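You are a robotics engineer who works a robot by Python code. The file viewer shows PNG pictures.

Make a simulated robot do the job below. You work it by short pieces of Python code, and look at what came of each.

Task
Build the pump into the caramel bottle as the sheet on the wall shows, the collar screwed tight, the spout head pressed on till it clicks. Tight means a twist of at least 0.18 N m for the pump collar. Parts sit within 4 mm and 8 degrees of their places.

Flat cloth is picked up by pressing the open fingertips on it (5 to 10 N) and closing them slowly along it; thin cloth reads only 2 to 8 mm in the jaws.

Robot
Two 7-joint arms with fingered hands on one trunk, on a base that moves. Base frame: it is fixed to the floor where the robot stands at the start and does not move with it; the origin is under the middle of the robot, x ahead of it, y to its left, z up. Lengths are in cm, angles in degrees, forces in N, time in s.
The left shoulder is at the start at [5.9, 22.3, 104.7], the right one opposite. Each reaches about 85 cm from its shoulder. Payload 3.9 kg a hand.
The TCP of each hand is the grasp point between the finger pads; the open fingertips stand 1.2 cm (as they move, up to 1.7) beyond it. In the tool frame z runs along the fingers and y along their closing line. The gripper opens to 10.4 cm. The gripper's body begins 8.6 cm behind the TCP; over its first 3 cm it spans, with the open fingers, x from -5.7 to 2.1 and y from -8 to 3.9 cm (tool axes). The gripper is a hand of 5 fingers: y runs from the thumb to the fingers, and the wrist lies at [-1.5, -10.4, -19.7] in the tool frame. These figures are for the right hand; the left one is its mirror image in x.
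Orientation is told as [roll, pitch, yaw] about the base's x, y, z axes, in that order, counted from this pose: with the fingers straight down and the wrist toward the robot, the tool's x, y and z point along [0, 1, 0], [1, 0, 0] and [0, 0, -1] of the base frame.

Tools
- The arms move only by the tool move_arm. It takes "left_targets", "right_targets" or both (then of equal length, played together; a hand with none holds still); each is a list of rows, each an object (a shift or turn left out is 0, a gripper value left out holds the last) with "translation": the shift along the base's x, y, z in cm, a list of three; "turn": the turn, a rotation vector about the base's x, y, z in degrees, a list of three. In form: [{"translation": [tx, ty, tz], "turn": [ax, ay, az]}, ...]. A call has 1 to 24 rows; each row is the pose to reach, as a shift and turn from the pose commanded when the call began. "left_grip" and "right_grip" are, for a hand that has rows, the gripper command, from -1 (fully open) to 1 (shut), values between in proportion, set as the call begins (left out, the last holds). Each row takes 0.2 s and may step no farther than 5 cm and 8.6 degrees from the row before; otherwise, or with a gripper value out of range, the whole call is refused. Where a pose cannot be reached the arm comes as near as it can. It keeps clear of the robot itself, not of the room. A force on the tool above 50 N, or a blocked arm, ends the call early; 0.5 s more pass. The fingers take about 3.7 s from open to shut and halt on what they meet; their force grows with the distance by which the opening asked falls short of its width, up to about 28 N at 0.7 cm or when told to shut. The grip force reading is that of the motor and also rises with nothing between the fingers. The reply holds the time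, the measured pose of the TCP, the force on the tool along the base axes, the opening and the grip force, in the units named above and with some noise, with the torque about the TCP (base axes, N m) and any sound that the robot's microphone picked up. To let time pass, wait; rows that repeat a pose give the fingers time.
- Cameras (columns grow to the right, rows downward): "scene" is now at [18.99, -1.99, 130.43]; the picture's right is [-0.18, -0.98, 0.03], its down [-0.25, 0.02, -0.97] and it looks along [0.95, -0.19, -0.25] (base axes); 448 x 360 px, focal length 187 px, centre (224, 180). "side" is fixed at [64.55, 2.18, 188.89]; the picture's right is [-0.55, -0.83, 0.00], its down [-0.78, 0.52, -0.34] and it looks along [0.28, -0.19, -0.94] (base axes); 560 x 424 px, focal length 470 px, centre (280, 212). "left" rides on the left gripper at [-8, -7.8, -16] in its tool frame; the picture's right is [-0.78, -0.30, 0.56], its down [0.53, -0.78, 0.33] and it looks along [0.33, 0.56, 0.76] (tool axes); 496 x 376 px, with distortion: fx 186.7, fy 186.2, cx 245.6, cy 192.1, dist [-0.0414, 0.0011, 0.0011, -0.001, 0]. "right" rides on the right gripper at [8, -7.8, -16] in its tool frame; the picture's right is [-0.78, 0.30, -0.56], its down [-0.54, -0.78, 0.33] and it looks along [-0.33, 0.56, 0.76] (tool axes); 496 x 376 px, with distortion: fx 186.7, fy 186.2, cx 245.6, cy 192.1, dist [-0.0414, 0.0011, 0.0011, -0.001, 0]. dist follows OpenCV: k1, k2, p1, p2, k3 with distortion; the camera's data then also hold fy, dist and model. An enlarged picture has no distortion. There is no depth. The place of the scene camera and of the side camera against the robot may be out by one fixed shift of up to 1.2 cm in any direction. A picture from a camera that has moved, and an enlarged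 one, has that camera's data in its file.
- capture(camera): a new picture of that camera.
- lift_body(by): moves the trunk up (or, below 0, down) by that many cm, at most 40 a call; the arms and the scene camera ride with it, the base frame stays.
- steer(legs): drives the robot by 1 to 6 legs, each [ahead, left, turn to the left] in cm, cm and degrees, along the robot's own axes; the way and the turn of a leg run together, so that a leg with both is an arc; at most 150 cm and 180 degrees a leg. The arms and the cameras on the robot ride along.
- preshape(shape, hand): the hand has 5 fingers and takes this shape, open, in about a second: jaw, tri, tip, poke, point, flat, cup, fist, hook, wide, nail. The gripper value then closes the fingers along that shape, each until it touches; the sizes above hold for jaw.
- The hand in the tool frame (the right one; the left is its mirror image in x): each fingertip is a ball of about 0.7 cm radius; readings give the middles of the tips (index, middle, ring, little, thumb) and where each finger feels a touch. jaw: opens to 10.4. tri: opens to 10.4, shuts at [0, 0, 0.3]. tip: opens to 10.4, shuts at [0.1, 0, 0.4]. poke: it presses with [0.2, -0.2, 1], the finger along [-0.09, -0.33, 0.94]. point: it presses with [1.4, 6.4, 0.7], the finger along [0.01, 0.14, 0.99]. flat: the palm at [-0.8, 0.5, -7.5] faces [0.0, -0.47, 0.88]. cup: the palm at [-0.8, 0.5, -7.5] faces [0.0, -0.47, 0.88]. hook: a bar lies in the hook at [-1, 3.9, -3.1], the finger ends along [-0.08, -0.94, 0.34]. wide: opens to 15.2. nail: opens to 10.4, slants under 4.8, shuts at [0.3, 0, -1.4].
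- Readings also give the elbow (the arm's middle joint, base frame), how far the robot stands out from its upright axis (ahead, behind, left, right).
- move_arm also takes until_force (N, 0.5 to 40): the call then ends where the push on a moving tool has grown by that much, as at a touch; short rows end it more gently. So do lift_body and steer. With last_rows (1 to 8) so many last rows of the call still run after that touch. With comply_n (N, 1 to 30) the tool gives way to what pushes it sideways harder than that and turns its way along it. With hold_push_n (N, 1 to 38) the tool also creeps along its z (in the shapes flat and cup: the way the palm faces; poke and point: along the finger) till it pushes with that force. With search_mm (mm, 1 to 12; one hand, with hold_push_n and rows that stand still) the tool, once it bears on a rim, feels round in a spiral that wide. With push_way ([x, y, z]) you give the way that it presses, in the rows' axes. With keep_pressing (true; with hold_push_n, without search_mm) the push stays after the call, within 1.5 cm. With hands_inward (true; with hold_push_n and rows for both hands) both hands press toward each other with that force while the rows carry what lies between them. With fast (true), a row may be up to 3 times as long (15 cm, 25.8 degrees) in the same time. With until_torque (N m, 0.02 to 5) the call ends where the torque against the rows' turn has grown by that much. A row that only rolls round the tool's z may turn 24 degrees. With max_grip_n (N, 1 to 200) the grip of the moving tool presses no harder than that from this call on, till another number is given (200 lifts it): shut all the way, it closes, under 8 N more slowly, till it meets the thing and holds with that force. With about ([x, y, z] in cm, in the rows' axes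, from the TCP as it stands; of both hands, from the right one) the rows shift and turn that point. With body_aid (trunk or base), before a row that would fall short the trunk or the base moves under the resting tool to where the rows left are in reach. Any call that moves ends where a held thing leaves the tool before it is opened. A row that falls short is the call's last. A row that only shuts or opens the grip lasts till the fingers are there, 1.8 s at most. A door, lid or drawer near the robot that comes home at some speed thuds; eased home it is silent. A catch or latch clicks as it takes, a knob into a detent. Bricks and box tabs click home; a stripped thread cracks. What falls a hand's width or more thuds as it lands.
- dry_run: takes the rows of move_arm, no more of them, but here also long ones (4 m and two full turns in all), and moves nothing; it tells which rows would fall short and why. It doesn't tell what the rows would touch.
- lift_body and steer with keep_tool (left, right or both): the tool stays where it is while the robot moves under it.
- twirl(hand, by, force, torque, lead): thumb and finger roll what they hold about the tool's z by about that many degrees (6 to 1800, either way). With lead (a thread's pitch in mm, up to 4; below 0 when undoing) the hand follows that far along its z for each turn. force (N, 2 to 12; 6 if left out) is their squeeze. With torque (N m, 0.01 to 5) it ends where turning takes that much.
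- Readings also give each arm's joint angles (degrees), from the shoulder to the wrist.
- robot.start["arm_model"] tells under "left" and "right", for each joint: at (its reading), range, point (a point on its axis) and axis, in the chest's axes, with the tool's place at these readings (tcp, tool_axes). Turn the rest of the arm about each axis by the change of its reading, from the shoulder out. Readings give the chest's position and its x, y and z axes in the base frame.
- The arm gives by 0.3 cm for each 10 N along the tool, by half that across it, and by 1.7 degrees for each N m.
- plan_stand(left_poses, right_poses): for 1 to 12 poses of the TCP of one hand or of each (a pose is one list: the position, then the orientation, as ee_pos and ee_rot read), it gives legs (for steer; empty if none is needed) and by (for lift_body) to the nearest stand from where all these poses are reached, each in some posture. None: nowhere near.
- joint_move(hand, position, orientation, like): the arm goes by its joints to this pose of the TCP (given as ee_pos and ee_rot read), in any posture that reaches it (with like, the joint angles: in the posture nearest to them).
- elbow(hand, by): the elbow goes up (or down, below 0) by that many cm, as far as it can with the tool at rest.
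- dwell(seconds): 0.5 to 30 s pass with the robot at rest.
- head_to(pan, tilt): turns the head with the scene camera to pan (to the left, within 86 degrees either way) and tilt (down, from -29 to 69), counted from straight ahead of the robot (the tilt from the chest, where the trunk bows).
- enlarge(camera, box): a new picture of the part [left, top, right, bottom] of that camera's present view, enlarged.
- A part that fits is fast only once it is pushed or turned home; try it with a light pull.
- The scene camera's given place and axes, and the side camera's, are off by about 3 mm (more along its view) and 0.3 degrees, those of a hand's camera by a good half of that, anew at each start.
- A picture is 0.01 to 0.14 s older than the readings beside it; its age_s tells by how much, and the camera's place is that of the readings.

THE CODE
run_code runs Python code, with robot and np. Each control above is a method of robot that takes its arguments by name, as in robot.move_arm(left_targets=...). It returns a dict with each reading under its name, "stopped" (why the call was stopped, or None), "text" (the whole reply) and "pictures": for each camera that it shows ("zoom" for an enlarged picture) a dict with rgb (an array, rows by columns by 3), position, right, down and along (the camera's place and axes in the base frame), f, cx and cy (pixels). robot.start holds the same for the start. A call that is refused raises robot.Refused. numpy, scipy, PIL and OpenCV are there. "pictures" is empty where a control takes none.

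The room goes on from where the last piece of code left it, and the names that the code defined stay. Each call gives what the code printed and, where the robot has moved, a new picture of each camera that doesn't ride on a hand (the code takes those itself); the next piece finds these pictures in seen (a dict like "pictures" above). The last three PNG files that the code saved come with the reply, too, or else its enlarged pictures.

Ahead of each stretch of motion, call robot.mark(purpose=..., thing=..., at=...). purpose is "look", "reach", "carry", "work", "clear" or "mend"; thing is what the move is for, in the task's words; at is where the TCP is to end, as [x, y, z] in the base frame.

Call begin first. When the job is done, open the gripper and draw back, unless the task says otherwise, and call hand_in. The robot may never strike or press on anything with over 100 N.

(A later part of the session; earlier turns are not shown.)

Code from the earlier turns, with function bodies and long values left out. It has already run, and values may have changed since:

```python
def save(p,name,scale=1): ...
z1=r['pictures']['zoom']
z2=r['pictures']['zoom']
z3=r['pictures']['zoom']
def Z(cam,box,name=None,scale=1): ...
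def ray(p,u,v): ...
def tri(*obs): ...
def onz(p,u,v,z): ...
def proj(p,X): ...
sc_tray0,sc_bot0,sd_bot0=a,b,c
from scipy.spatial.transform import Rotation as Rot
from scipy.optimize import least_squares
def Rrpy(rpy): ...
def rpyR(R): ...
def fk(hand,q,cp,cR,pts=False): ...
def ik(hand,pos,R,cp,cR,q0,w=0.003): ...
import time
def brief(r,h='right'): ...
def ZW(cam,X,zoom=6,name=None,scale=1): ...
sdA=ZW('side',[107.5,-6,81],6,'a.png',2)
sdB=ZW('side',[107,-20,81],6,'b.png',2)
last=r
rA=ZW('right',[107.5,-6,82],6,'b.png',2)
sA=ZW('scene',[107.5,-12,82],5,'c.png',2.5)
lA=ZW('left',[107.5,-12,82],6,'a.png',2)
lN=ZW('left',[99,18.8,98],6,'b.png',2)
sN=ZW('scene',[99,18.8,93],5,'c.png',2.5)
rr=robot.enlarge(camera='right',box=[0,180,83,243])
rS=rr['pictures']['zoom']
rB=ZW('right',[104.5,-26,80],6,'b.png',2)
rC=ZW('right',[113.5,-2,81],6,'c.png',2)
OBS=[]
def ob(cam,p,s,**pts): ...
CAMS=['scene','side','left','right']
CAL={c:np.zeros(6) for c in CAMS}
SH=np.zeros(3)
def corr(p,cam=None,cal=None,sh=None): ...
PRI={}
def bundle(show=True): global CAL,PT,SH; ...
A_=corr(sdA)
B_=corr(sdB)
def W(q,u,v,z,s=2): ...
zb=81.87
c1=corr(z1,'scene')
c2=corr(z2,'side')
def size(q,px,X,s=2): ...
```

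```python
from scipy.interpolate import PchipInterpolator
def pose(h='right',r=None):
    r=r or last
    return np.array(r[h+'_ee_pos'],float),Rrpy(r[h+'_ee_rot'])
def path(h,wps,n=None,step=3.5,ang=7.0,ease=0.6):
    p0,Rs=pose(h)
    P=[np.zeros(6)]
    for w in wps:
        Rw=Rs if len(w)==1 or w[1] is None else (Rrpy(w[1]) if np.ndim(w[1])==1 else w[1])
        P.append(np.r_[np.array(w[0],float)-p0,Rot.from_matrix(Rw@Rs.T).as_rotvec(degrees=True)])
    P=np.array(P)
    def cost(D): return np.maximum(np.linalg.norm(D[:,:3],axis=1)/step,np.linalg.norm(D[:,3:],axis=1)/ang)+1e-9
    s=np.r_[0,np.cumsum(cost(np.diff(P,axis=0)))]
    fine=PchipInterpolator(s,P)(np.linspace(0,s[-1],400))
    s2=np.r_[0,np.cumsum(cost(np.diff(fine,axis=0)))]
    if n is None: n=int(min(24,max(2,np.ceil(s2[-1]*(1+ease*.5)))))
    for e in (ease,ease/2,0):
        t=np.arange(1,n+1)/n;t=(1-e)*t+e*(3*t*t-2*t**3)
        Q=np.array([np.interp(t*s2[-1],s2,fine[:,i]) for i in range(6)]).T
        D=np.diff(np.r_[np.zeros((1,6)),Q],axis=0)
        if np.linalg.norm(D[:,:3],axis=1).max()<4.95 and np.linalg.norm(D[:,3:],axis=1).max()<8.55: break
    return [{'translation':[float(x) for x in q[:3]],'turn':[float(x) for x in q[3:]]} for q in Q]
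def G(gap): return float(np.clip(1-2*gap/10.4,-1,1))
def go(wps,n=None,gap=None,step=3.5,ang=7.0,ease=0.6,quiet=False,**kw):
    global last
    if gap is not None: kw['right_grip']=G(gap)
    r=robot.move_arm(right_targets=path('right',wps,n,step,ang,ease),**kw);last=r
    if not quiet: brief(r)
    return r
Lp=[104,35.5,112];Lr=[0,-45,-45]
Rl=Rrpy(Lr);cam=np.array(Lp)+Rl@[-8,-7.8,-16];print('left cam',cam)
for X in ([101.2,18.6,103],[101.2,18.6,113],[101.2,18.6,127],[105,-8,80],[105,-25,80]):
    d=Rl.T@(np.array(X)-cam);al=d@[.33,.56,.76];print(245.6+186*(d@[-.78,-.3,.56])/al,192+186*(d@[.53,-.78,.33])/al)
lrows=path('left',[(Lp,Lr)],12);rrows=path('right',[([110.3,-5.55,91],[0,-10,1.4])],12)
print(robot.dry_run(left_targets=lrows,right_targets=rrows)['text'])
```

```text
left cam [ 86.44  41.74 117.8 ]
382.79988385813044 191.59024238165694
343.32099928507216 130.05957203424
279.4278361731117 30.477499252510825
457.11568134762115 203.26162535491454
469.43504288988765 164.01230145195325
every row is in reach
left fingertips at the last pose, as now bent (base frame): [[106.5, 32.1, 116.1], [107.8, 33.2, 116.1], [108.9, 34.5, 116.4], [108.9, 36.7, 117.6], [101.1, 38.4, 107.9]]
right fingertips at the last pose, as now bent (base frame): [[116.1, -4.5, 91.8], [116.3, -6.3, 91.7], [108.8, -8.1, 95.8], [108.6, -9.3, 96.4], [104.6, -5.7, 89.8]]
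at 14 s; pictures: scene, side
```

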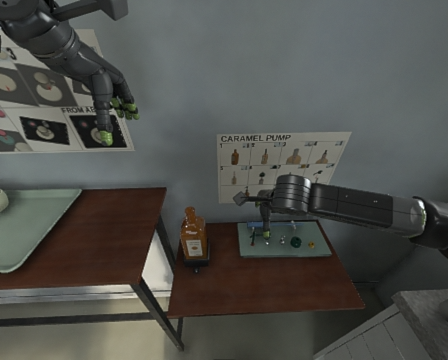

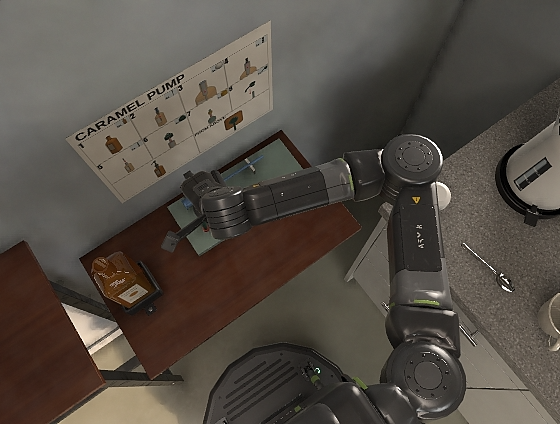

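```python
robot.mark(purpose='reach',thing='pump body',at=[112.55,-5.55,82.1])
lrows=path('left',[(Lp,Lr)],13);rrows=path('right',[([110.3,-5.55,91.5],[0,-10,1.4])],13)
r=robot.move_arm(left_targets=lrows,right_targets=rrows,right_grip=G(3.6));last=r
brief(r);brief(r,'left')
pl=robot.capture(camera='left')['pictures']['left'];save(pl,'a.png',2)
l1=ZW('left',[112,-5.5,93],5,'b.png',2)
r1=ZW('right',[112,-5.5,89],3,'c.png',2)
```

```text
t 18.1 stop None | pos [110.52, -5.55, 91.49] rot [0.1, -9.9, 1.2] F [0.4, -0.6, 0.0] M [0.0, 0.01, -0.01] gap 3.33 grip 0.1
   q [72.3, 38.3, -89.5, 97.6, 28.8, -61.8, 74.8] elbow [80.64, -32.52, 114.31] tips [[0.82, 2.57, 0.38], [-0.82, 2.57, 0.36], [-2.53, -0.68, -5.47], [-3.66, -0.77, -6.25], [-0.03, -2.6, 0.23]]
    left joints allow a turn about the tool's z of : [160.0, -10.0]
    right joints allow a turn about the tool's z of : [150.0, -40.0]
t 18.1 stop None | pos [103.78, 35.67, 112.27] rot [-0.2, -44.9, -44.8] F [-0.4, -0.6, -0.6] M [0.03, 0.01, 0.01] gap 10.37 grip 0.0
   q [31.3, 72.4, -26.2, 106.1, 128.4, -27.8, -51.2] elbow [61.38, 61.37, 114.85] tips [[-0.53, 5.82, 0.29], [1.01, 5.91, 0.41], [2.76, 6.03, -0.07], [4.3, 5.7, -1.91], [0.0, -5.92, 0.19]]
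    left joints allow a turn about the tool's z of : [160.0, -10.0]
    right joints allow a turn about the tool's z of : [150.0, -40.0]
at 18 s; pictures: scene, side, a.png, b.png, c.png
```

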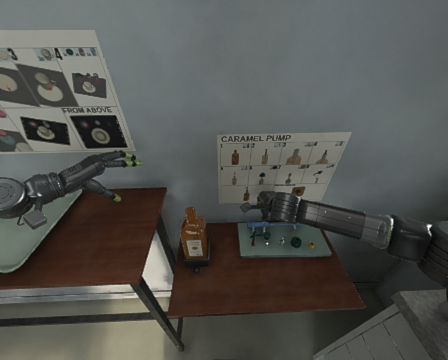

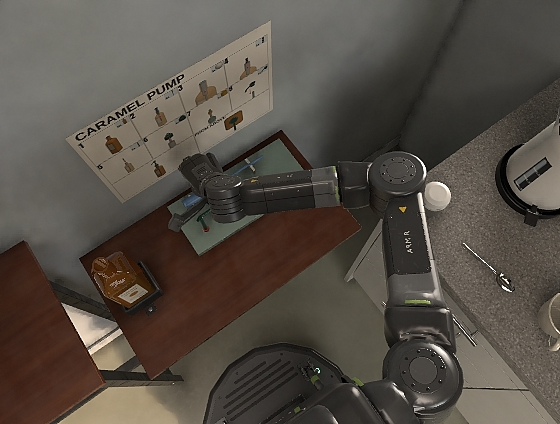

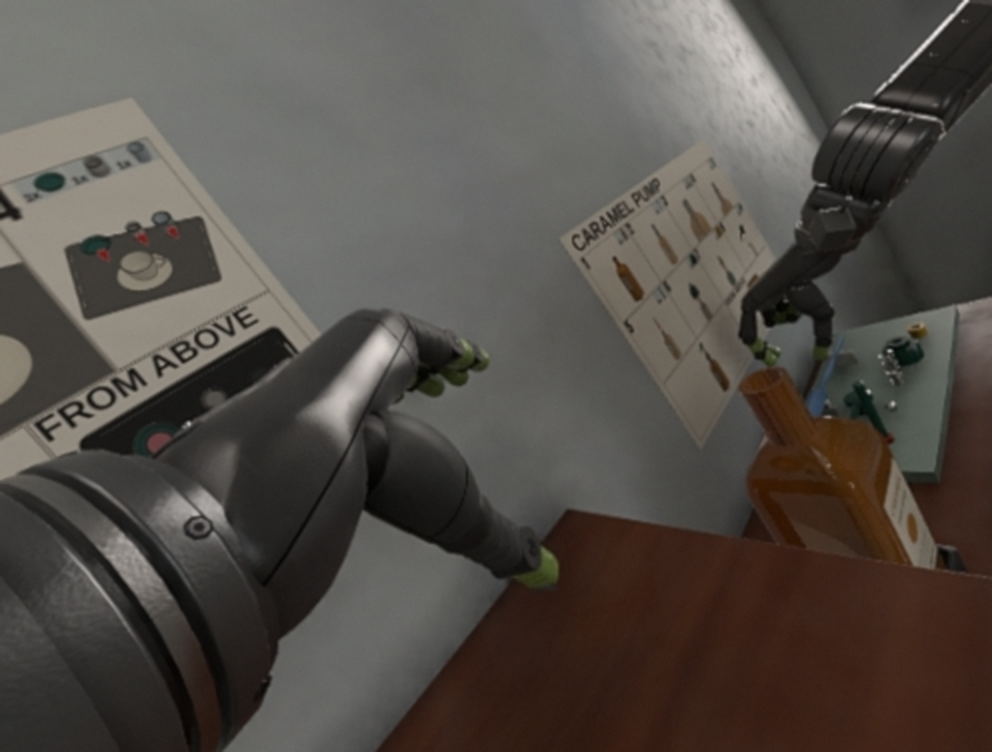

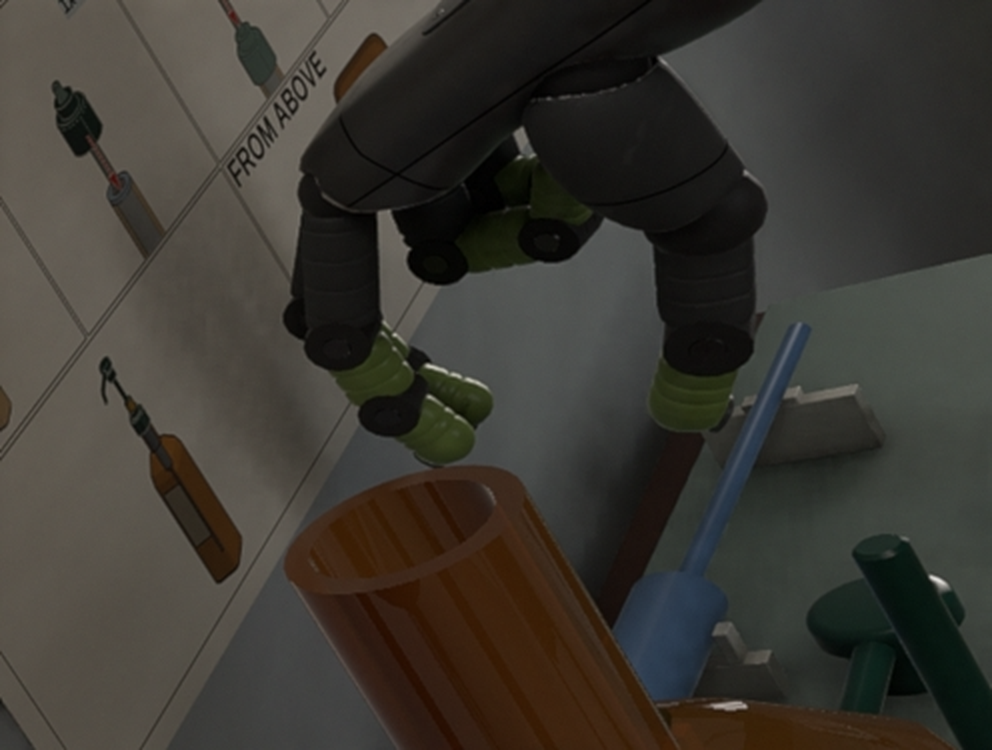

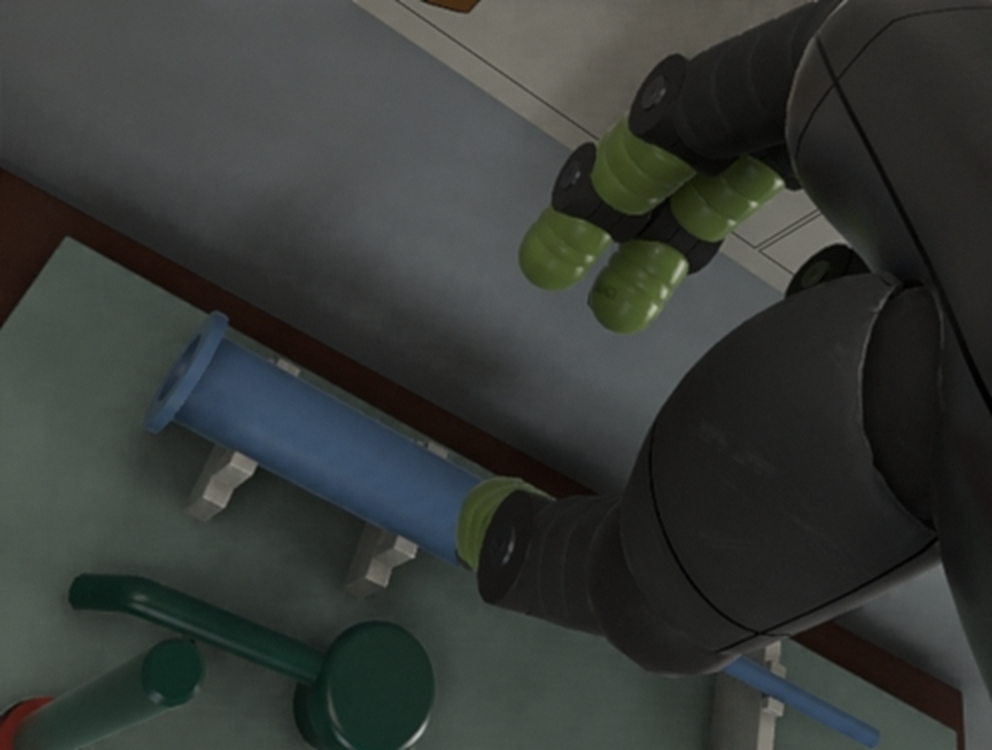

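```python
ob('left',l1,2,neck=(404,530),stem=(881,546),tip=(800,326))
ob('right',r1,2,stem=(171,671),trayBL=(66,236),flange=(182,370),head=(380,682),tip=(876,739))
bundle()
def tool(X,r=None):
    p,R=pose('right',r);return R.T@(np.array(X)-p)
def world(x,r=None):
    p,R=pose('right',r);return p+R@np.array(x)
def onplane(q,u,v,P0,n):
    o,d=ray(q,u,v);return o+d*((np.array(P0)-o)@n)/(d@n)
L=corr(l1);Rr=corr(r1)
for n,a_,b_ in [('PIP',(337,345),(653,92)),('DIP',(388,415),(570,174)),('idx tip',(443,440),(555,253)),('mid tip',(466,404),(624,297)),('thumb IP',(708,348),(503,548))]:
    X,e=tri((L,a_[0]/2,a_[1]/2),(Rr,b_[0]/2,b_[1]/2));print(n,X,e,tool(X))
p_,R_=pose()
for n,uv,tx in [('idx PIP outer',(304,348),0.9),('mid PIP outer',(284,318),-0.9),('mid PIP outer2',(292,333),-0.9),('knuckle',(300,165),1),('thumb IP outer',(754,345),0),('thumb MCP outer',(766,195),0),('ring PIP',(440,284),-2.7)]:
    X=onplane(L,uv[0]/2,uv[1]/2,world([tx,0,0]),R_[:,0]);print(n,X-p_,tool(X))
```

```text
scene [-0.06 -0.01  0.32 -0.06 -0.21  0.13]
side [ 0.   -0.03  0.1  -0.   -0.03 -0.08]
left [ 0.07  0.19 -0.08 -0.06  0.09 -0.04]
right [ 0.05  0.05 -0.41 -0.11 -0.25  0.02]
shift [ 0.46 -0.21  0.73] rms 0.5751676183305137
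ball [104.76  -7.86  80.16] [0.06 0.09 0.11]
collar [105.03 -19.16  82.69] [0.08 0.1  0.13]
flange [111.79  -0.88  82.53] [0.21 0.1  0.37]
head [107.82  -8.36  81.99] [0.07 0.1  0.16]
labBL [96.87 20.48 84.99] [0.06 0.07 0.12]
labBR [97.1  16.03 84.92] [0.06 0.07 0.11]
labTR [97.13 16.04 93.95] [0.06 0.07 0.11]
neck [100.78  18.68 103.51] [0.05 0.07 0.08]
ring [104.18 -24.89  81.07] [0.07 0.11 0.11]
screw [95.11 18.45 78.61] [0.06 0.07 0.12]
stem [104.62  -2.37  87.94] [0.05 0.08 0.09]
tip [112.63 -24.25  82.14] [0.06 0.12 0.1 ]
trayBL [114.94   2.86  79.72] [0.09 0.08 0.15]
trayFL [99.99  2.5  79.57] [0.1  0.09 0.14]
trayFR [100.85 -31.42  79.65] [0.08 0.12 0.11]
  big right head [2.1 1.1]
PIP [113.39  -3.55  95.77] [0.05 0.05] [ 1.95  3.6  -3.71]
DIP [113.32  -3.74  93.21] [0.04 0.04] [ 1.75  3.09 -1.2 ]
idx tip [112.98  -4.69  91.58] [0.02 0.02] [0.81 2.46 0.34]
mid tip [112.92  -6.34  91.67] [0.02 0.02] [-0.84  2.38  0.23]
thumb IP [106.65  -4.82  92.66] [0.04 0.04] [ 0.81 -3.6  -1.81]
idx PIP outer [4.32 0.99 3.98] [ 0.9   4.96 -3.18]
mid PIP outer [ 5.44 -0.79  4.23] [-0.9   6.07 -3.24]
mid PIP outer2 [ 5.47 -0.79  3.69] [-0.9   6.01 -2.7 ]
knuckle [1.84 1.02 9.32] [ 1.    3.43 -8.86]
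thumb IP outer [-4.32 -0.09  0.56] [ 0.   -4.16 -1.29]
thumb MCP outer [-5.92 -0.13  4.39] [ 0.   -5.08 -5.34]
ring PIP [ 2.35 -2.66  3.13] [-2.7  2.8 -2.7]
at 18 s; pictures: none, as the robot has not moved
```

```python
A_=corr(sdA);B_=corr(sdB);zb=PT['tip'][2]
a1=(W(A_,217,343,zb)+W(A_,274,428,zb))/2;a2=(W(A_,553,133,zb)+W(A_,612,217,zb))/2
s1=tri((A_,360/2,385/2),(corr(r1),243/2,461/2),(corr(sA),277/2.5,388/2.5));s2=tri((A_,546/2,268/2),(corr(r1),403/2,546/2),(corr(lA),163/2,387/2),(corr(l1),722/2,632/2))
print(a1,a2,s1,s2)
yc=(s1[0][1]+s2[0][1])/2+0.03
Cb=a1+(a2-a1)*(yc-a1[1])/(a2[1]-a1[1]);print('grasp centre',Cb)
rotg=[0,-18,1.4];Rg=Rrpy(rotg)
Pg=Cb-Rg@[0,0.05,0.3];print(Pg)
robot.mark(purpose='reach',thing='pump body',at=[float(x) for x in Pg])
r=go([(Pg-Rg[:,2]*3.0,rotg)],n=6,gap=3.15)
r2=ZW('right',Cb+[-0.5,0,1.5],4,'a.png',2)
l2=ZW('left',Cb+[0,0,4],6,'b.png',2)
d2=ZW('side',Cb+[2,0,4],6,'c.png',1.6)
```

```text
[112.07  -1.2   82.14] [112.31  -9.33  82.14] (array([110.82,  -3.2 ,  82.05]), array([0.03, 0.02, 0.05])) (array([110.95,  -7.68,  82.03]), array([0.04, 0.06, 0.06, 0.02]))
grasp centre [112.19  -5.41  82.14]
[112.05  -5.41  82.41]
t 20.4 stop None | pos [110.91, -5.37, 85.34] rot [0.0, -18.1, 1.3] F [0.3, -0.2, -0.6] M [-0.04, 0.0, 0.01] gap 3.06 grip 0.1
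   q [62.9, 36.6, -91.3, 93.7, 7.6, -56.3, 86.3] elbow [78.78, -32.07, 109.93] tips [[0.74, 2.23, 0.37], [-0.87, 2.33, 0.41], [-2.53, -0.68, -5.47], [-3.66, -0.77, -6.25], [-0.03, -2.37, 0.29]]
    right joints allow a turn about the tool's z of : [150.0, -350.0]
at 20 s; pictures: scene, side, a.png, b.png, c.png
```

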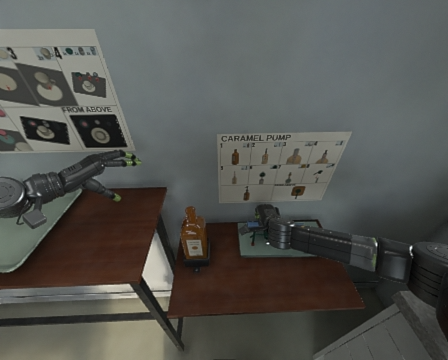

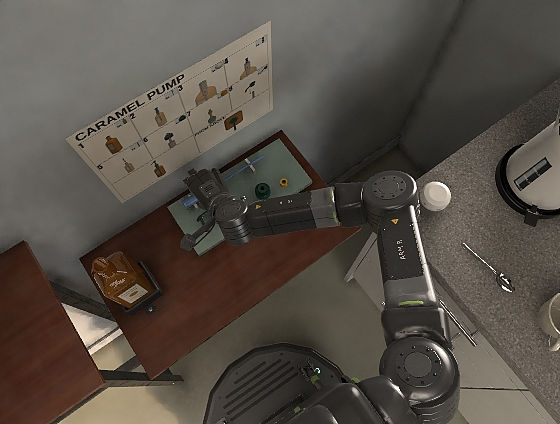

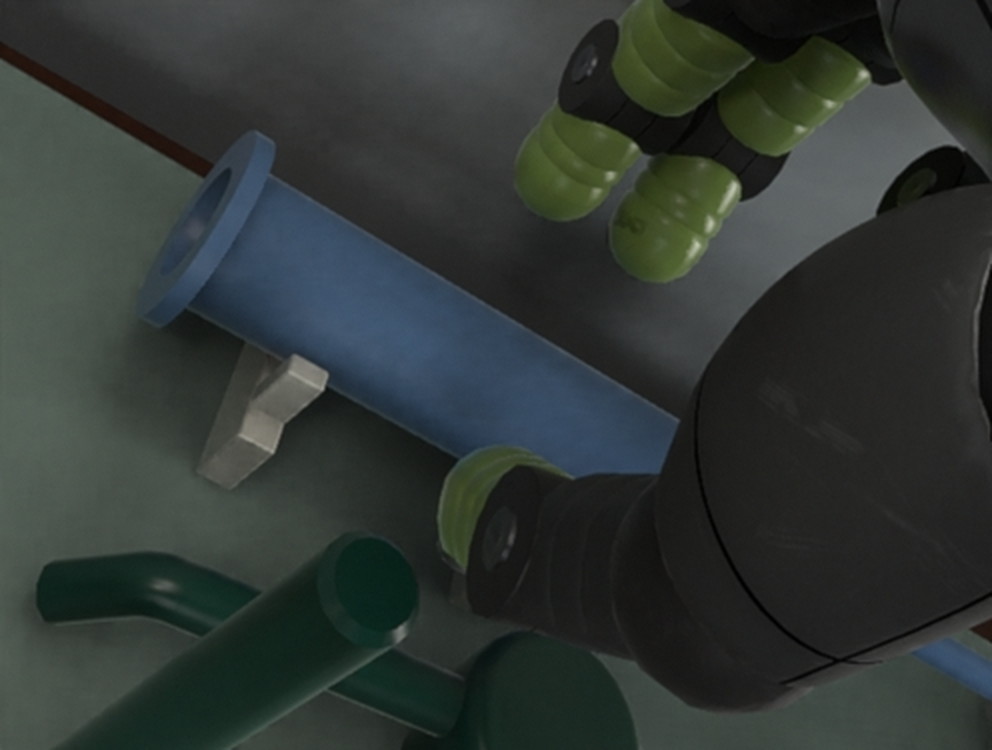

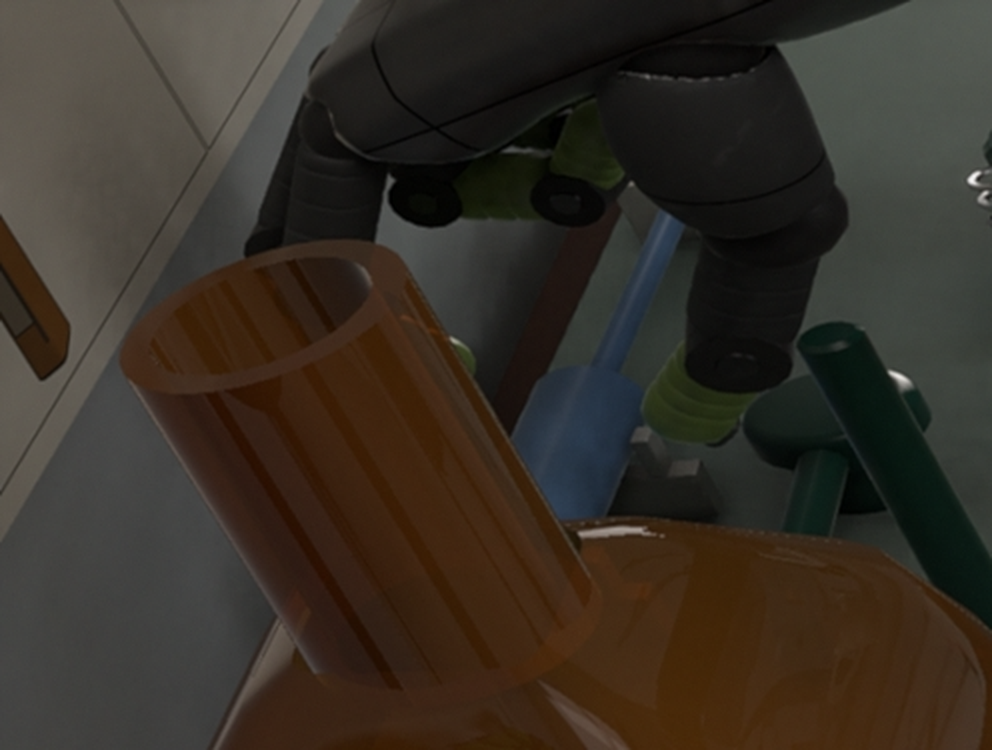

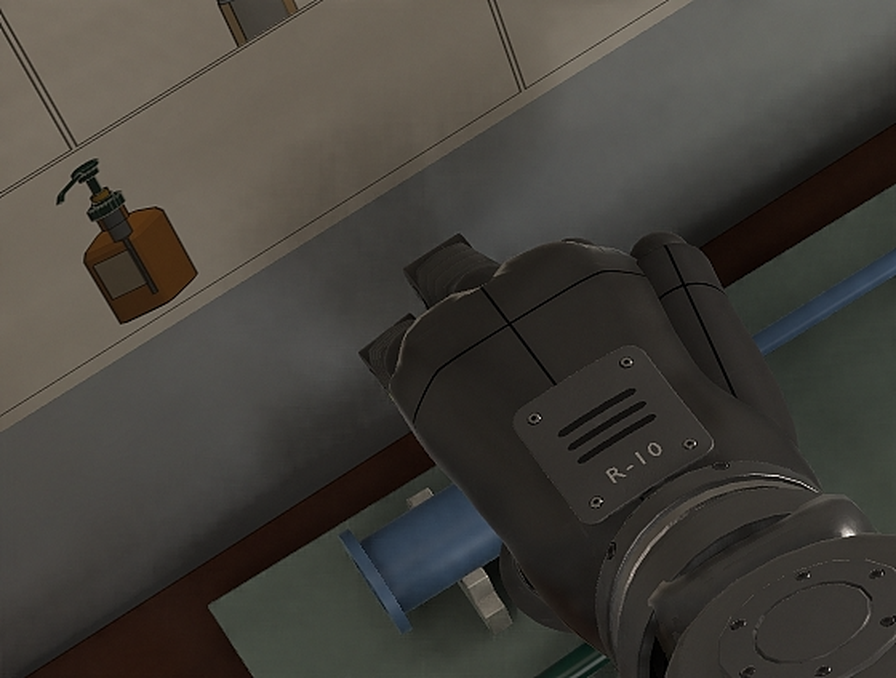

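```python
q=corr(r2,'right');print(2*proj(q,PT['stem']),2*proj(q,s1[0]),2*proj(q,Cb),2*proj(q,world(last['right_fingertips'][0])),2*proj(q,world(last['right_fingertips'][1])))
q=corr(l2,'left');print(2*proj(q,PT['stem']),2*proj(q,PT['neck']))
ob('right',r2,2,stem=(374,585),sup1=(308,372),flange=(196,225))
ob('side',sdA,2,sup1=(360,385));ob('right',r1,2,sup1=(243,461));ob('scene',sA,2.5,sup1=(277,388));ob('right',rA,2,sup1=(458,112))
ob('left',l2,2,stem=(830,334),neck=(258,315))
bundle()
print(l1['position'],l2['position'],l1['along'],l2['along'],last['robot x, y, heading'],last['chest position'])
```

```text
[357.83 600.92] [298.92 381.05] [451.12 378.24] [558.68 186.  ] [646.83 237.88]
[831.64 335.57] [261.89 317.51]
scene [-0.07  0.04  0.36 -0.03 -0.27  0.18]
side [-0.04 -0.01  0.24 -0.03 -0.05 -0.09]
left [ 0.03  0.15 -0.04 -0.06  0.07 -0.04]
right [-0.03  0.03 -0.47  0.02 -0.16  0.07]
shift [ 0.55 -0.22  0.79] rms 0.6938054765021547
ball [104.8   -7.75  80.29] [0.06 0.08 0.1 ]
collar [105.08 -19.03  82.8 ] [0.08 0.09 0.12]
flange [111.81  -0.78  82.64] [0.12 0.07 0.16]
head [107.85  -8.25  82.12] [0.07 0.09 0.16]
labBL [96.92 20.53 85.12] [0.06 0.07 0.12]
labBR [97.15 16.09 85.04] [0.06 0.06 0.1 ]
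labTR [97.19 16.09 94.06] [0.06 0.06 0.1 ]
neck [100.82  18.72 103.62] [0.04 0.06 0.07]
ring [104.22 -24.75  81.18] [0.07 0.1  0.1 ]
screw [95.18 18.5  78.73] [0.06 0.07 0.11]
stem [104.65  -2.27  88.1 ] [0.04 0.07 0.07]
sup1 [110.7   -3.05  82.49] [0.08 0.08 0.13]
tip [112.64 -24.1   82.26] [0.06 0.1  0.09]
trayBL [114.94   2.96  79.88] [0.09 0.07 0.14]
trayFL [100.04   2.59  79.7 ] [0.09 0.08 0.13]
trayFR [100.91 -31.28  79.75] [0.08 0.11 0.1 ]
  big right stem [ 2.6 -1.8]
  big right head [2.6 0.7]
  big right stem [-2.2  1.7]
[ 86.45  41.83 118.31] [ 86.44  41.83 118.31] [ 0.9  -0.42 -0.15] [ 0.89 -0.42 -0.15] [53.34, 8.43, 0.4] [50.77, 8.41, 122.69]
at 20 s; pictures: none, as the robot has not moved
```

```python
rr=robot.capture(camera='right');print(rr.keys(),rr['text'])
for k in range(3):
    p=robot.capture(camera='right')['pictures']['right'];print(list(p['position']),list(p['along']),p['age_s'])
print('r2',list(r2['position']),list(r2['along']),world([8,-7.8,-16]))
r1s={'right_ee_pos':[110.52,-5.55,91.49],'right_ee_rot':[0.1,-9.9,1.2]};rAs={'right_ee_pos':[101.35,-3.48,98.97],'right_ee_rot':[0,0,1.3]}
for p,s in ((rA,rAs),(r1,r1s),(r2,last)):
    print(tool(p['position'],s),[list(np.round(pose('right',s)[1].T@p[k],4)) for k in('right','down','along')])
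```

```text
dict_keys(['stopped', 'text', 'taken', 'pictures']) taken
[np.float64(98.53), np.float64(2.19), np.float64(98.1)] [np.float64(0.7727), np.float64(-0.3164), np.float64(-0.5503)] 0.04
[np.float64(98.53), np.float64(2.19), np.float64(98.1)] [np.float64(0.7727), np.float64(-0.3164), np.float64(-0.5503)] 0.04
[np.float64(98.53), np.float64(2.19), np.float64(98.1)] [np.float64(0.7727), np.float64(-0.3164), np.float64(-0.5503)] 0.04
r2 [np.float64(98.53), np.float64(2.19), np.float64(98.1)] [np.float64(0.7727), np.float64(-0.3164), np.float64(-0.5503)] [98.35  2.35 98.12]
[  7.92  -7.58 -15.99] [[np.float64(-0.7761), np.float64(0.2959), np.float64(-0.5568)], [np.float64(-0.5336), np.float64(-0.7787), np.float64(0.33)], [np.float64(-0.336), np.float64(0.5532), np.float64(0.7623)]]
[  7.87  -7.82 -15.98] [[np.float64(-0.7752), np.float64(0.3), np.float64(-0.5559)], [np.float64(-0.5368), np.float64(-0.7768), np.float64(0.3292)], [np.float64(-0.3331), np.float64(0.5536), np.float64(0.7633)]]
[  7.84  -7.64 -15.92] [[np.float64(-0.7759), np.float64(0.2962), np.float64(-0.557)], [np.float64(-0.5353), np.float64(-0.7762), np.float64(0.3329)], [np.float64(-0.3338), np.float64(0.5565), np.float64(0.7608)]]
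at 20 s; pictures: none, as the robot has not moved
```

```python
import inspect
OBS[:]=[o for o in OBS if not(o[1] is r1 and o[2] in('stem','head'))]
ob('right',r1,2,stem=(174,674))
r1s['right_fingertips']=[[0.82,2.57,0.38],[-0.82,2.57,0.36]]
ob('right',r1,2,f1=(556,254),f2=(624,298));ob('left',l1,2,f1=(445,441),f2=(466,404))
PRI['f1']=(world(r1s['right_fingertips'][0],r1s),.1);PRI['f2']=(world(r1s['right_fingertips'][1],r1s),.1)
PRIS=np.array([.3,.3,.7,.3,.3,.3])
def bundle(show=True):
    global CAL,SH,PT
    names=sorted({o[2] for o in OBS})
    X0=[tri(*[(o[1],o[3],o[4]) for o in OBS if o[2]==n])[0] if sum(o[2]==n for o in OBS)>1 else PRI[n][0] for n in names]
    def f(x):
        cal={c:x[6*i:6*i+6] for i,c in enumerate(CAMS)};sh=x[24:27];P=dict(zip(names,x[27:].reshape(-1,3)))
        out=[];cache={}
        for cam,p,n,u,v in OBS:
            if id(p) not in cache: cache[id(p)]=corr(p,cam,cal,sh)
            q=cache[id(p)];d=(P[n]-q['position'])@q['along']
            sig=np.hypot(0.9,0.025*p['f']/d)
            out+=list((proj(q,P[n])-[u,v])/sig)
        for c in CAMS:
            k=1 if c in('scene','side') else .55
            out+=list(cal[c]/(k*PRIS))
        out+=list(sh/.6)
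        for n,(m,s) in PRI.items(): out+=list((P[n]-m)/s)
        return np.array(out)
    s=least_squares(f,np.r_[np.zeros(27),np.ravel(X0)],loss='soft_l1',f_scale=2)
    x=s.x;CAL={c:x[6*i:6*i+6] for i,c in enumerate(CAMS)};SH=x[24:27];PT=dict(zip(names,x[27:].reshape(-1,3)))
    sd=np.sqrt(np.diag(np.linalg.inv(s.jac.T@s.jac)))
    if show:
        for c in CAMS: print(c,np.round(CAL[c],2))
        print('shift',np.round(SH,2),'rms',np.sqrt(np.mean(s.fun[:2*len(OBS)]**2)))
        for i,n in enumerate(names): print(n,np.round(PT[n],2),np.round(sd[27+3*i:30+3*i],2),(PT[n]-PRI[n][0]) if n in PRI else '')
        for i,o in enumerate(OBS):
            if np.abs(s.fun[2*i:2*i+2]).max()>1.7: print('  big',o[0],o[2],np.round(s.fun[2*i:2*i+2],1))
bundle()
A_=corr(sdA);zb=PT['tip'][2]+0.05
a1=(W(A_,217,343,zb)+W(A_,274,428,zb))/2;a2=(W(A_,553,133,zb)+W(A_,612,217,zb))/2
print(a1,a2)
q=corr(r2)
for uv in [(272,173),(680,418),(189,309),(456,460)]:
    o,d=ray(q,uv[0]/2,uv[1]/2);n=np.cross(d,a2-a1);print((a1-o)@n/np.linalg.norm(n))
```

```text
scene [-0.05  0.05  0.49 -0.09 -0.32  0.17]
side [-0.07 -0.03  0.41 -0.06 -0.07 -0.1 ]
left [ 0.03  0.15 -0.04 -0.08  0.08 -0.04]
right [-0.04  0.03 -0.49  0.02 -0.15  0.08]
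shift [ 0.51 -0.25  0.9 ] rms 0.5487740393156618
ball [104.78  -7.72  80.32] [0.06 0.08 0.12] 
collar [105.06 -19.    82.83] [0.09 0.09 0.14] 
f1 [113.03  -4.66  91.56] [0.06 0.07 0.07] [-0.07  0.02 -0.  ]
f2 [113.01  -6.32  91.63] [0.07 0.07 0.07] [-0.12 -0.01  0.05]
flange [111.82  -0.76  82.62] [0.13 0.07 0.18] 
head [107.8   -8.22  82.23] [0.08 0.09 0.18] 
labBL [96.91 20.53 85.15] [0.07 0.07 0.14] 
labBR [97.13 16.1  85.07] [0.06 0.06 0.12] 
labTR [97.17 16.09 94.08] [0.06 0.06 0.11] 
neck [100.82  18.72 103.61] [0.05 0.07 0.07] 
ring [104.2  -24.71  81.21] [0.07 0.11 0.11] 
screw [95.16 18.51 78.76] [0.06 0.07 0.13] 
stem [104.64  -2.25  88.1 ] [0.04 0.06 0.07] 
sup1 [110.69  -3.03  82.49] [0.09 0.07 0.15] 
tip [112.62 -24.06  82.28] [0.06 0.11 0.1 ] 
trayBL [114.93   2.98  79.88] [0.11 0.07 0.17] 
trayFL [100.02   2.61  79.72] [0.11 0.08 0.15] 
trayFR [100.89 -31.23  79.78] [0.08 0.12 0.12] 
  big right stem [-1.7  1.5]
  big right stem [ 1.4 -2.9]
[112.05  -1.09  82.33] [112.29  -9.18  82.33]
1.1710699679394567
1.1457202612444133
-1.0251051634819548
-1.087461240981056
at 20 s; pictures: none, as the robot has not moved
```

```python
MP=np.array([7.97,-7.8,-15.98]);MR=np.array([[-.7757,.2975,-.5565],[-.5355,-.777,.3307],[-.334,.5545,.7622]]).T
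MR=Rot.from_matrix(MR).as_matrix()
def settle(t=0.8):
    global last
    time.sleep(t)
    p=robot.capture(camera='right')['pictures']['right']
    Rc=Rot.from_matrix(np.array([p['right'],p['down'],p['along']]).T).as_matrix()
    R=Rc@MR.T;pos=p['position']-R@MP
    last=dict(last);last['right_ee_pos']=pos;last['right_ee_rot']=rpyR(R)
    return pos,rpyR(R)
print(settle(0))
Cb=np.array([112.17,-5.27,82.3]);Pg=Cb-Rg@[0,0.0,0.3]
r=go([(Pg,rotg)],n=6,until_force=4)
print(settle(0.3),Pg)
r3=ZW('right',Cb+[-0.5,0,0],4,'a.png',2)
```

```text
(array([111.12,  -5.49,  85.36]), array([  0.02, -18.25,   1.3 ]))
t 22.3 stop None | pos [112.01, -5.4, 82.53] rot [-0.1, -17.7, 1.7] F [-0.5, 0.6, -0.2] M [0.01, 0.0, 0.0] gap 3.06 grip 0.1
   q [61.8, 33.8, -92.8, 87.2, 6.2, -52.2, 87.8] elbow [79.49, -30.33, 108.89] tips [[0.74, 2.23, 0.37], [-0.87, 2.33, 0.41], [-2.53, -0.68, -5.47], [-3.66, -0.77, -6.25], [-0.03, -2.37, 0.29]]
    right joints allow a turn about the tool's z of : [140.0, -140.0]
(array([112.1 ,  -5.37,  82.67]), array([ -0.18, -17.84,   1.66])) [112.08  -5.27  82.59]
at 22 s; pictures: scene, side, a.png
```

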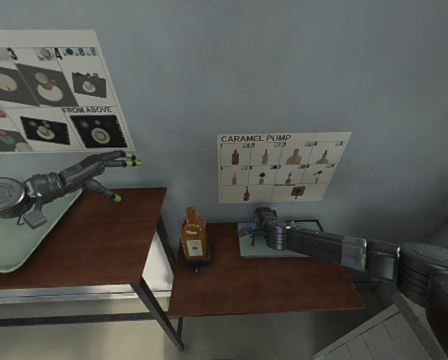

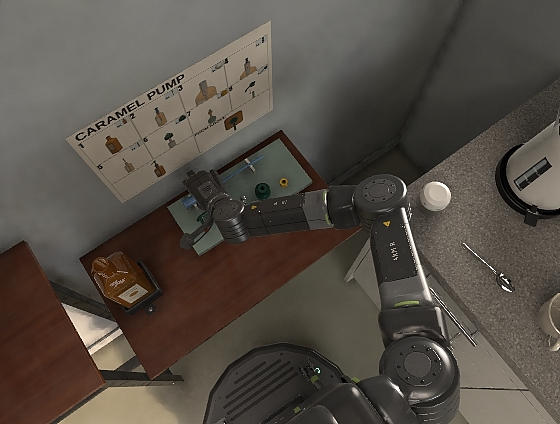

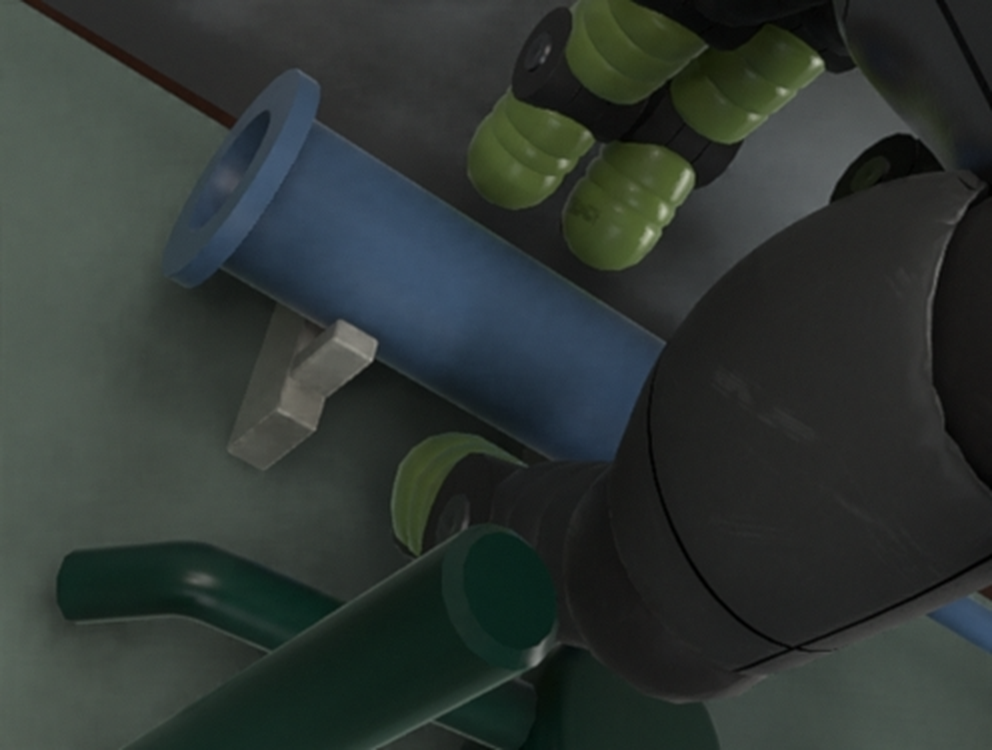

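```python
q=corr(r3,'right');print(2*proj(q,PT['stem']),2*proj(q,PT['sup1']),2*proj(q,PT['flange']))
STILL={'translation':[0,0,0]}
def grip(g,n=1,**kw):
    global last
    r=robot.move_arm(right_targets=[STILL]*n,right_grip=g,**kw);last=r;brief(r);return r
r=grip(1,max_grip_n=14)
print(settle(0.2))
r4=ZW('right',Cb+[-0.5,0,0],4,'a.png',2)
print(tool(r4['position'],r),[list(np.round(pose('right',r)[1].T@r4[k],4)) for k in('right','down','along')])
```

```text
[505.12 572.36] [358.47 327.75] [235.36 161.1 ]
t 23.8 stop None | pos [112.04, -5.17, 82.7] rot [-0.1, -17.7, 1.6] F [-1.0, -0.1, 1.7] M [0.02, 0.02, -0.04] gap 1.38 grip 13.6
   q [61.7, 33.9, -92.8, 87.3, 6.1, -52.4, 87.9] elbow [79.49, -30.33, 108.89] tips [[0.92, 1.46, 0.5], [-0.87, 1.52, 0.36], [-2.49, -0.72, -5.93], [-3.67, -0.82, -6.57], [-0.04, -1.55, 0.29]]
    left_mean force : [-0.01, -0.01, -0.35]
    right_mean force : [-0.04, -0.14, 0.95]
    right_touch : [[0.95, 1.07, 0.56], [-0.94, 1.02, 0.45], None, None, [0.0, -1.02, 0.51]]
    right joints allow a turn about the tool's z of : [140.0, -140.0]
(array([112.07,  -5.3 ,  82.7 ]), array([  0.01, -17.76,   1.47]))
[  7.84  -7.77 -15.97] [[np.float64(-0.7771), np.float64(0.2954), np.float64(-0.5558)], [np.float64(-0.5333), np.float64(-0.7779), np.float64(0.3323)], [np.float64(-0.3342), np.float64(0.5547), np.float64(0.762)]]
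at 24 s; pictures: scene, side, a.png
```

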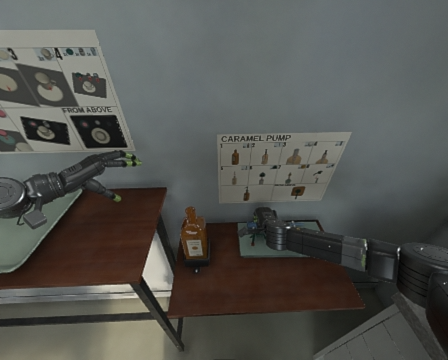

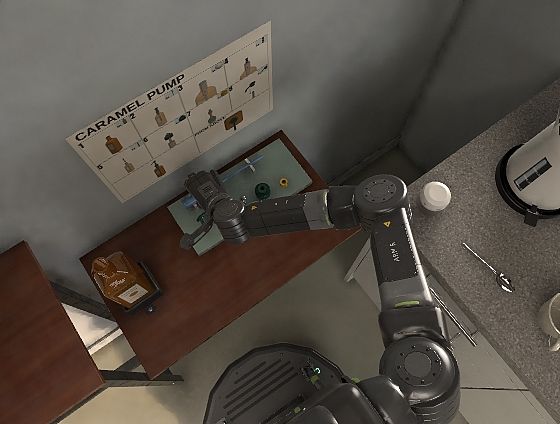

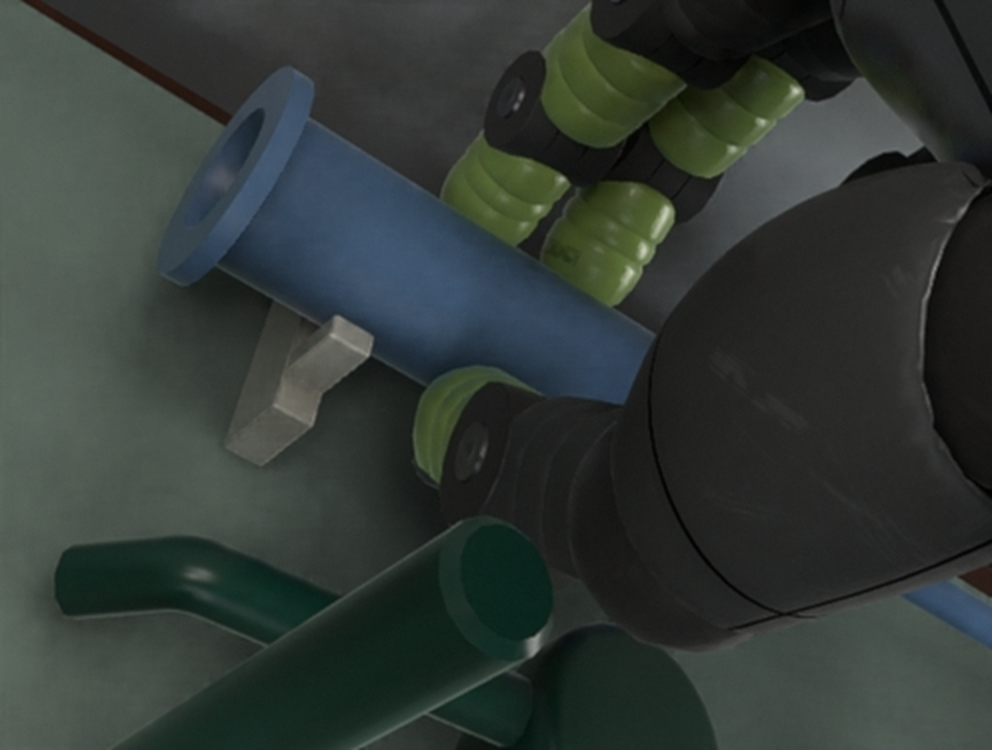

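```python
MP=np.array([7.85,-7.79,-15.97]);MR=Rot.from_matrix(np.array([[-.7763,.2968,-.5562],[-.5345,-.7774,.3314],[-.3342,.5546,.7621]]).T).as_matrix()
ob('right',r3,2,stem=(507,590),sup1=(355,337),flange=(228,167))
bundle()
settle(0)
N=PT['neck'].copy()
rotv=[90,0,-15];Rv=Rrpy(rotv)
def slerp(Ra,Rb,t): return Rot.from_rotvec(t*Rot.from_matrix(Rb@Ra.T).as_rotvec()).as_matrix()@Ra
p0,Rs=pose()
Pv=N+[0,0,20.8]-Rv@[0,0,0.42]
wps=[(p0+[-0.1,0,1.6],Rs),([109,-4.5,92],Rs),([104,2,112],slerp(Rs,Rv,.5)),([101.3,13.5,124],slerp(Rs,Rv,.9)),(Pv,Rv)]
rows=path('right',wps,24,ease=0.9)
print([np.round(x['translation'],1).tolist() for x in rows[:4]])
d=robot.dry_run(right_targets=rows);print(d['text'])
if 'every row is in reach' in d['text']:
    robot.mark(purpose='carry',thing='pump body',at=[float(x) for x in Pv])
    r=robot.move_arm(right_targets=rows);last=r;brief(r);print(settle(),Pv)
    l3=ZW('left',N+[0,0,3],4,'a.png',2)
    s3=ZW('scene',N+[0,0,3],6,'b.png',2)
    l4=robot.capture(camera='left')['pictures']['left'];save(l4,'c.png',2)
```

```text
scene [-0.04  0.01  0.5  -0.11 -0.3   0.14]
side [-0.06 -0.05  0.37 -0.05 -0.06 -0.1 ]
left [ 0.05  0.16 -0.08 -0.09  0.06 -0.05]
right [-0.05  0.   -0.46 -0.08 -0.16  0.01]
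shift [ 0.45 -0.24  0.9 ] rms 0.6459789143590662
ball [104.77  -7.77  80.27] [0.06 0.08 0.12] 
collar [105.05 -19.05  82.78] [0.09 0.09 0.14] 
f1 [113.01  -4.66  91.55] [0.06 0.07 0.07] [-0.09  0.02 -0.01]
f2 [112.99  -6.32  91.62] [0.07 0.07 0.07] [-0.14 -0.01  0.05]
flange [111.9   -0.8   82.42] [0.12 0.07 0.15] 
head [107.79  -8.27  82.16] [0.08 0.09 0.18] 
labBL [96.88 20.51 85.09] [0.07 0.07 0.14] 
labBR [97.11 16.07 85.01] [0.06 0.06 0.12] 
labTR [97.15 16.07 94.04] [0.06 0.06 0.11] 
neck [100.8   18.71 103.58] [0.05 0.07 0.07] 
ring [104.19 -24.77  81.17] [0.07 0.1  0.11] 
screw [95.14 18.48 78.7 ] [0.06 0.07 0.13] 
stem [104.62  -2.3   88.06] [0.04 0.06 0.07] 
sup1 [110.73  -3.09  82.33] [0.08 0.07 0.12] 
tip [112.62 -24.12  82.23] [0.06 0.11 0.1 ] 
trayBL [114.93   2.94  79.81] [0.11 0.07 0.17] 
trayFL [100.     2.57  79.67] [0.11 0.08 0.15] 
trayFR [100.87 -31.3   79.75] [0.08 0.12 0.12] 
  big right stem [-1.6  3.6]
  big right sup1 [-0.8  2. ]
  big right stem [ 1.5 -1.8]
  big right stem [-0.3 -1.8]
[[-0.0, 0.0, 0.5], [-0.1, 0.0, 1.5], [-0.4, 0.0, 3.0], [-1.0, 0.1, 4.7]]
every row is in reach
right fingertips at the last pose, as now bent (base frame): [[102.2, 18.4, 125.1], [102.2, 18.3, 123.3], [98.4, 12.7, 121.7], [98.1, 12.1, 120.6], [99.2, 19.0, 124.2]]
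t 29.2 stop None | pos [100.58, 18.18, 124.27] rot [89.9, -0.1, -15.1] F [-0.1, -0.9, 0.0] M [-0.01, -0.02, 0.0] gap 1.31 grip 13.9
   q [59.6, 21.5, -56.4, 121.5, 7.7, -56.0, 141.0] elbow [82.3, -24.52, 107.65] tips [[0.92, 1.46, 0.5], [-0.91, 1.49, 0.32], [-2.55, -0.52, -6.54], [-3.71, -0.53, -7.01], [-0.04, -1.55, 0.29]]
    right_touch : [[0.88, 1.06, 0.56], [-0.85, 0.92, 0.48], None, None, [0.03, -1.0, 0.5]]
    right joints allow a turn about the tool's z of : [100.0, -350.0]
(array([100.84,  18.01, 124.57]), array([ 89.85,  -0.05, -15.24])) [100.69  18.3  124.38]
at 29 s; pictures: scene, side, a.png, b.png, c.png
```

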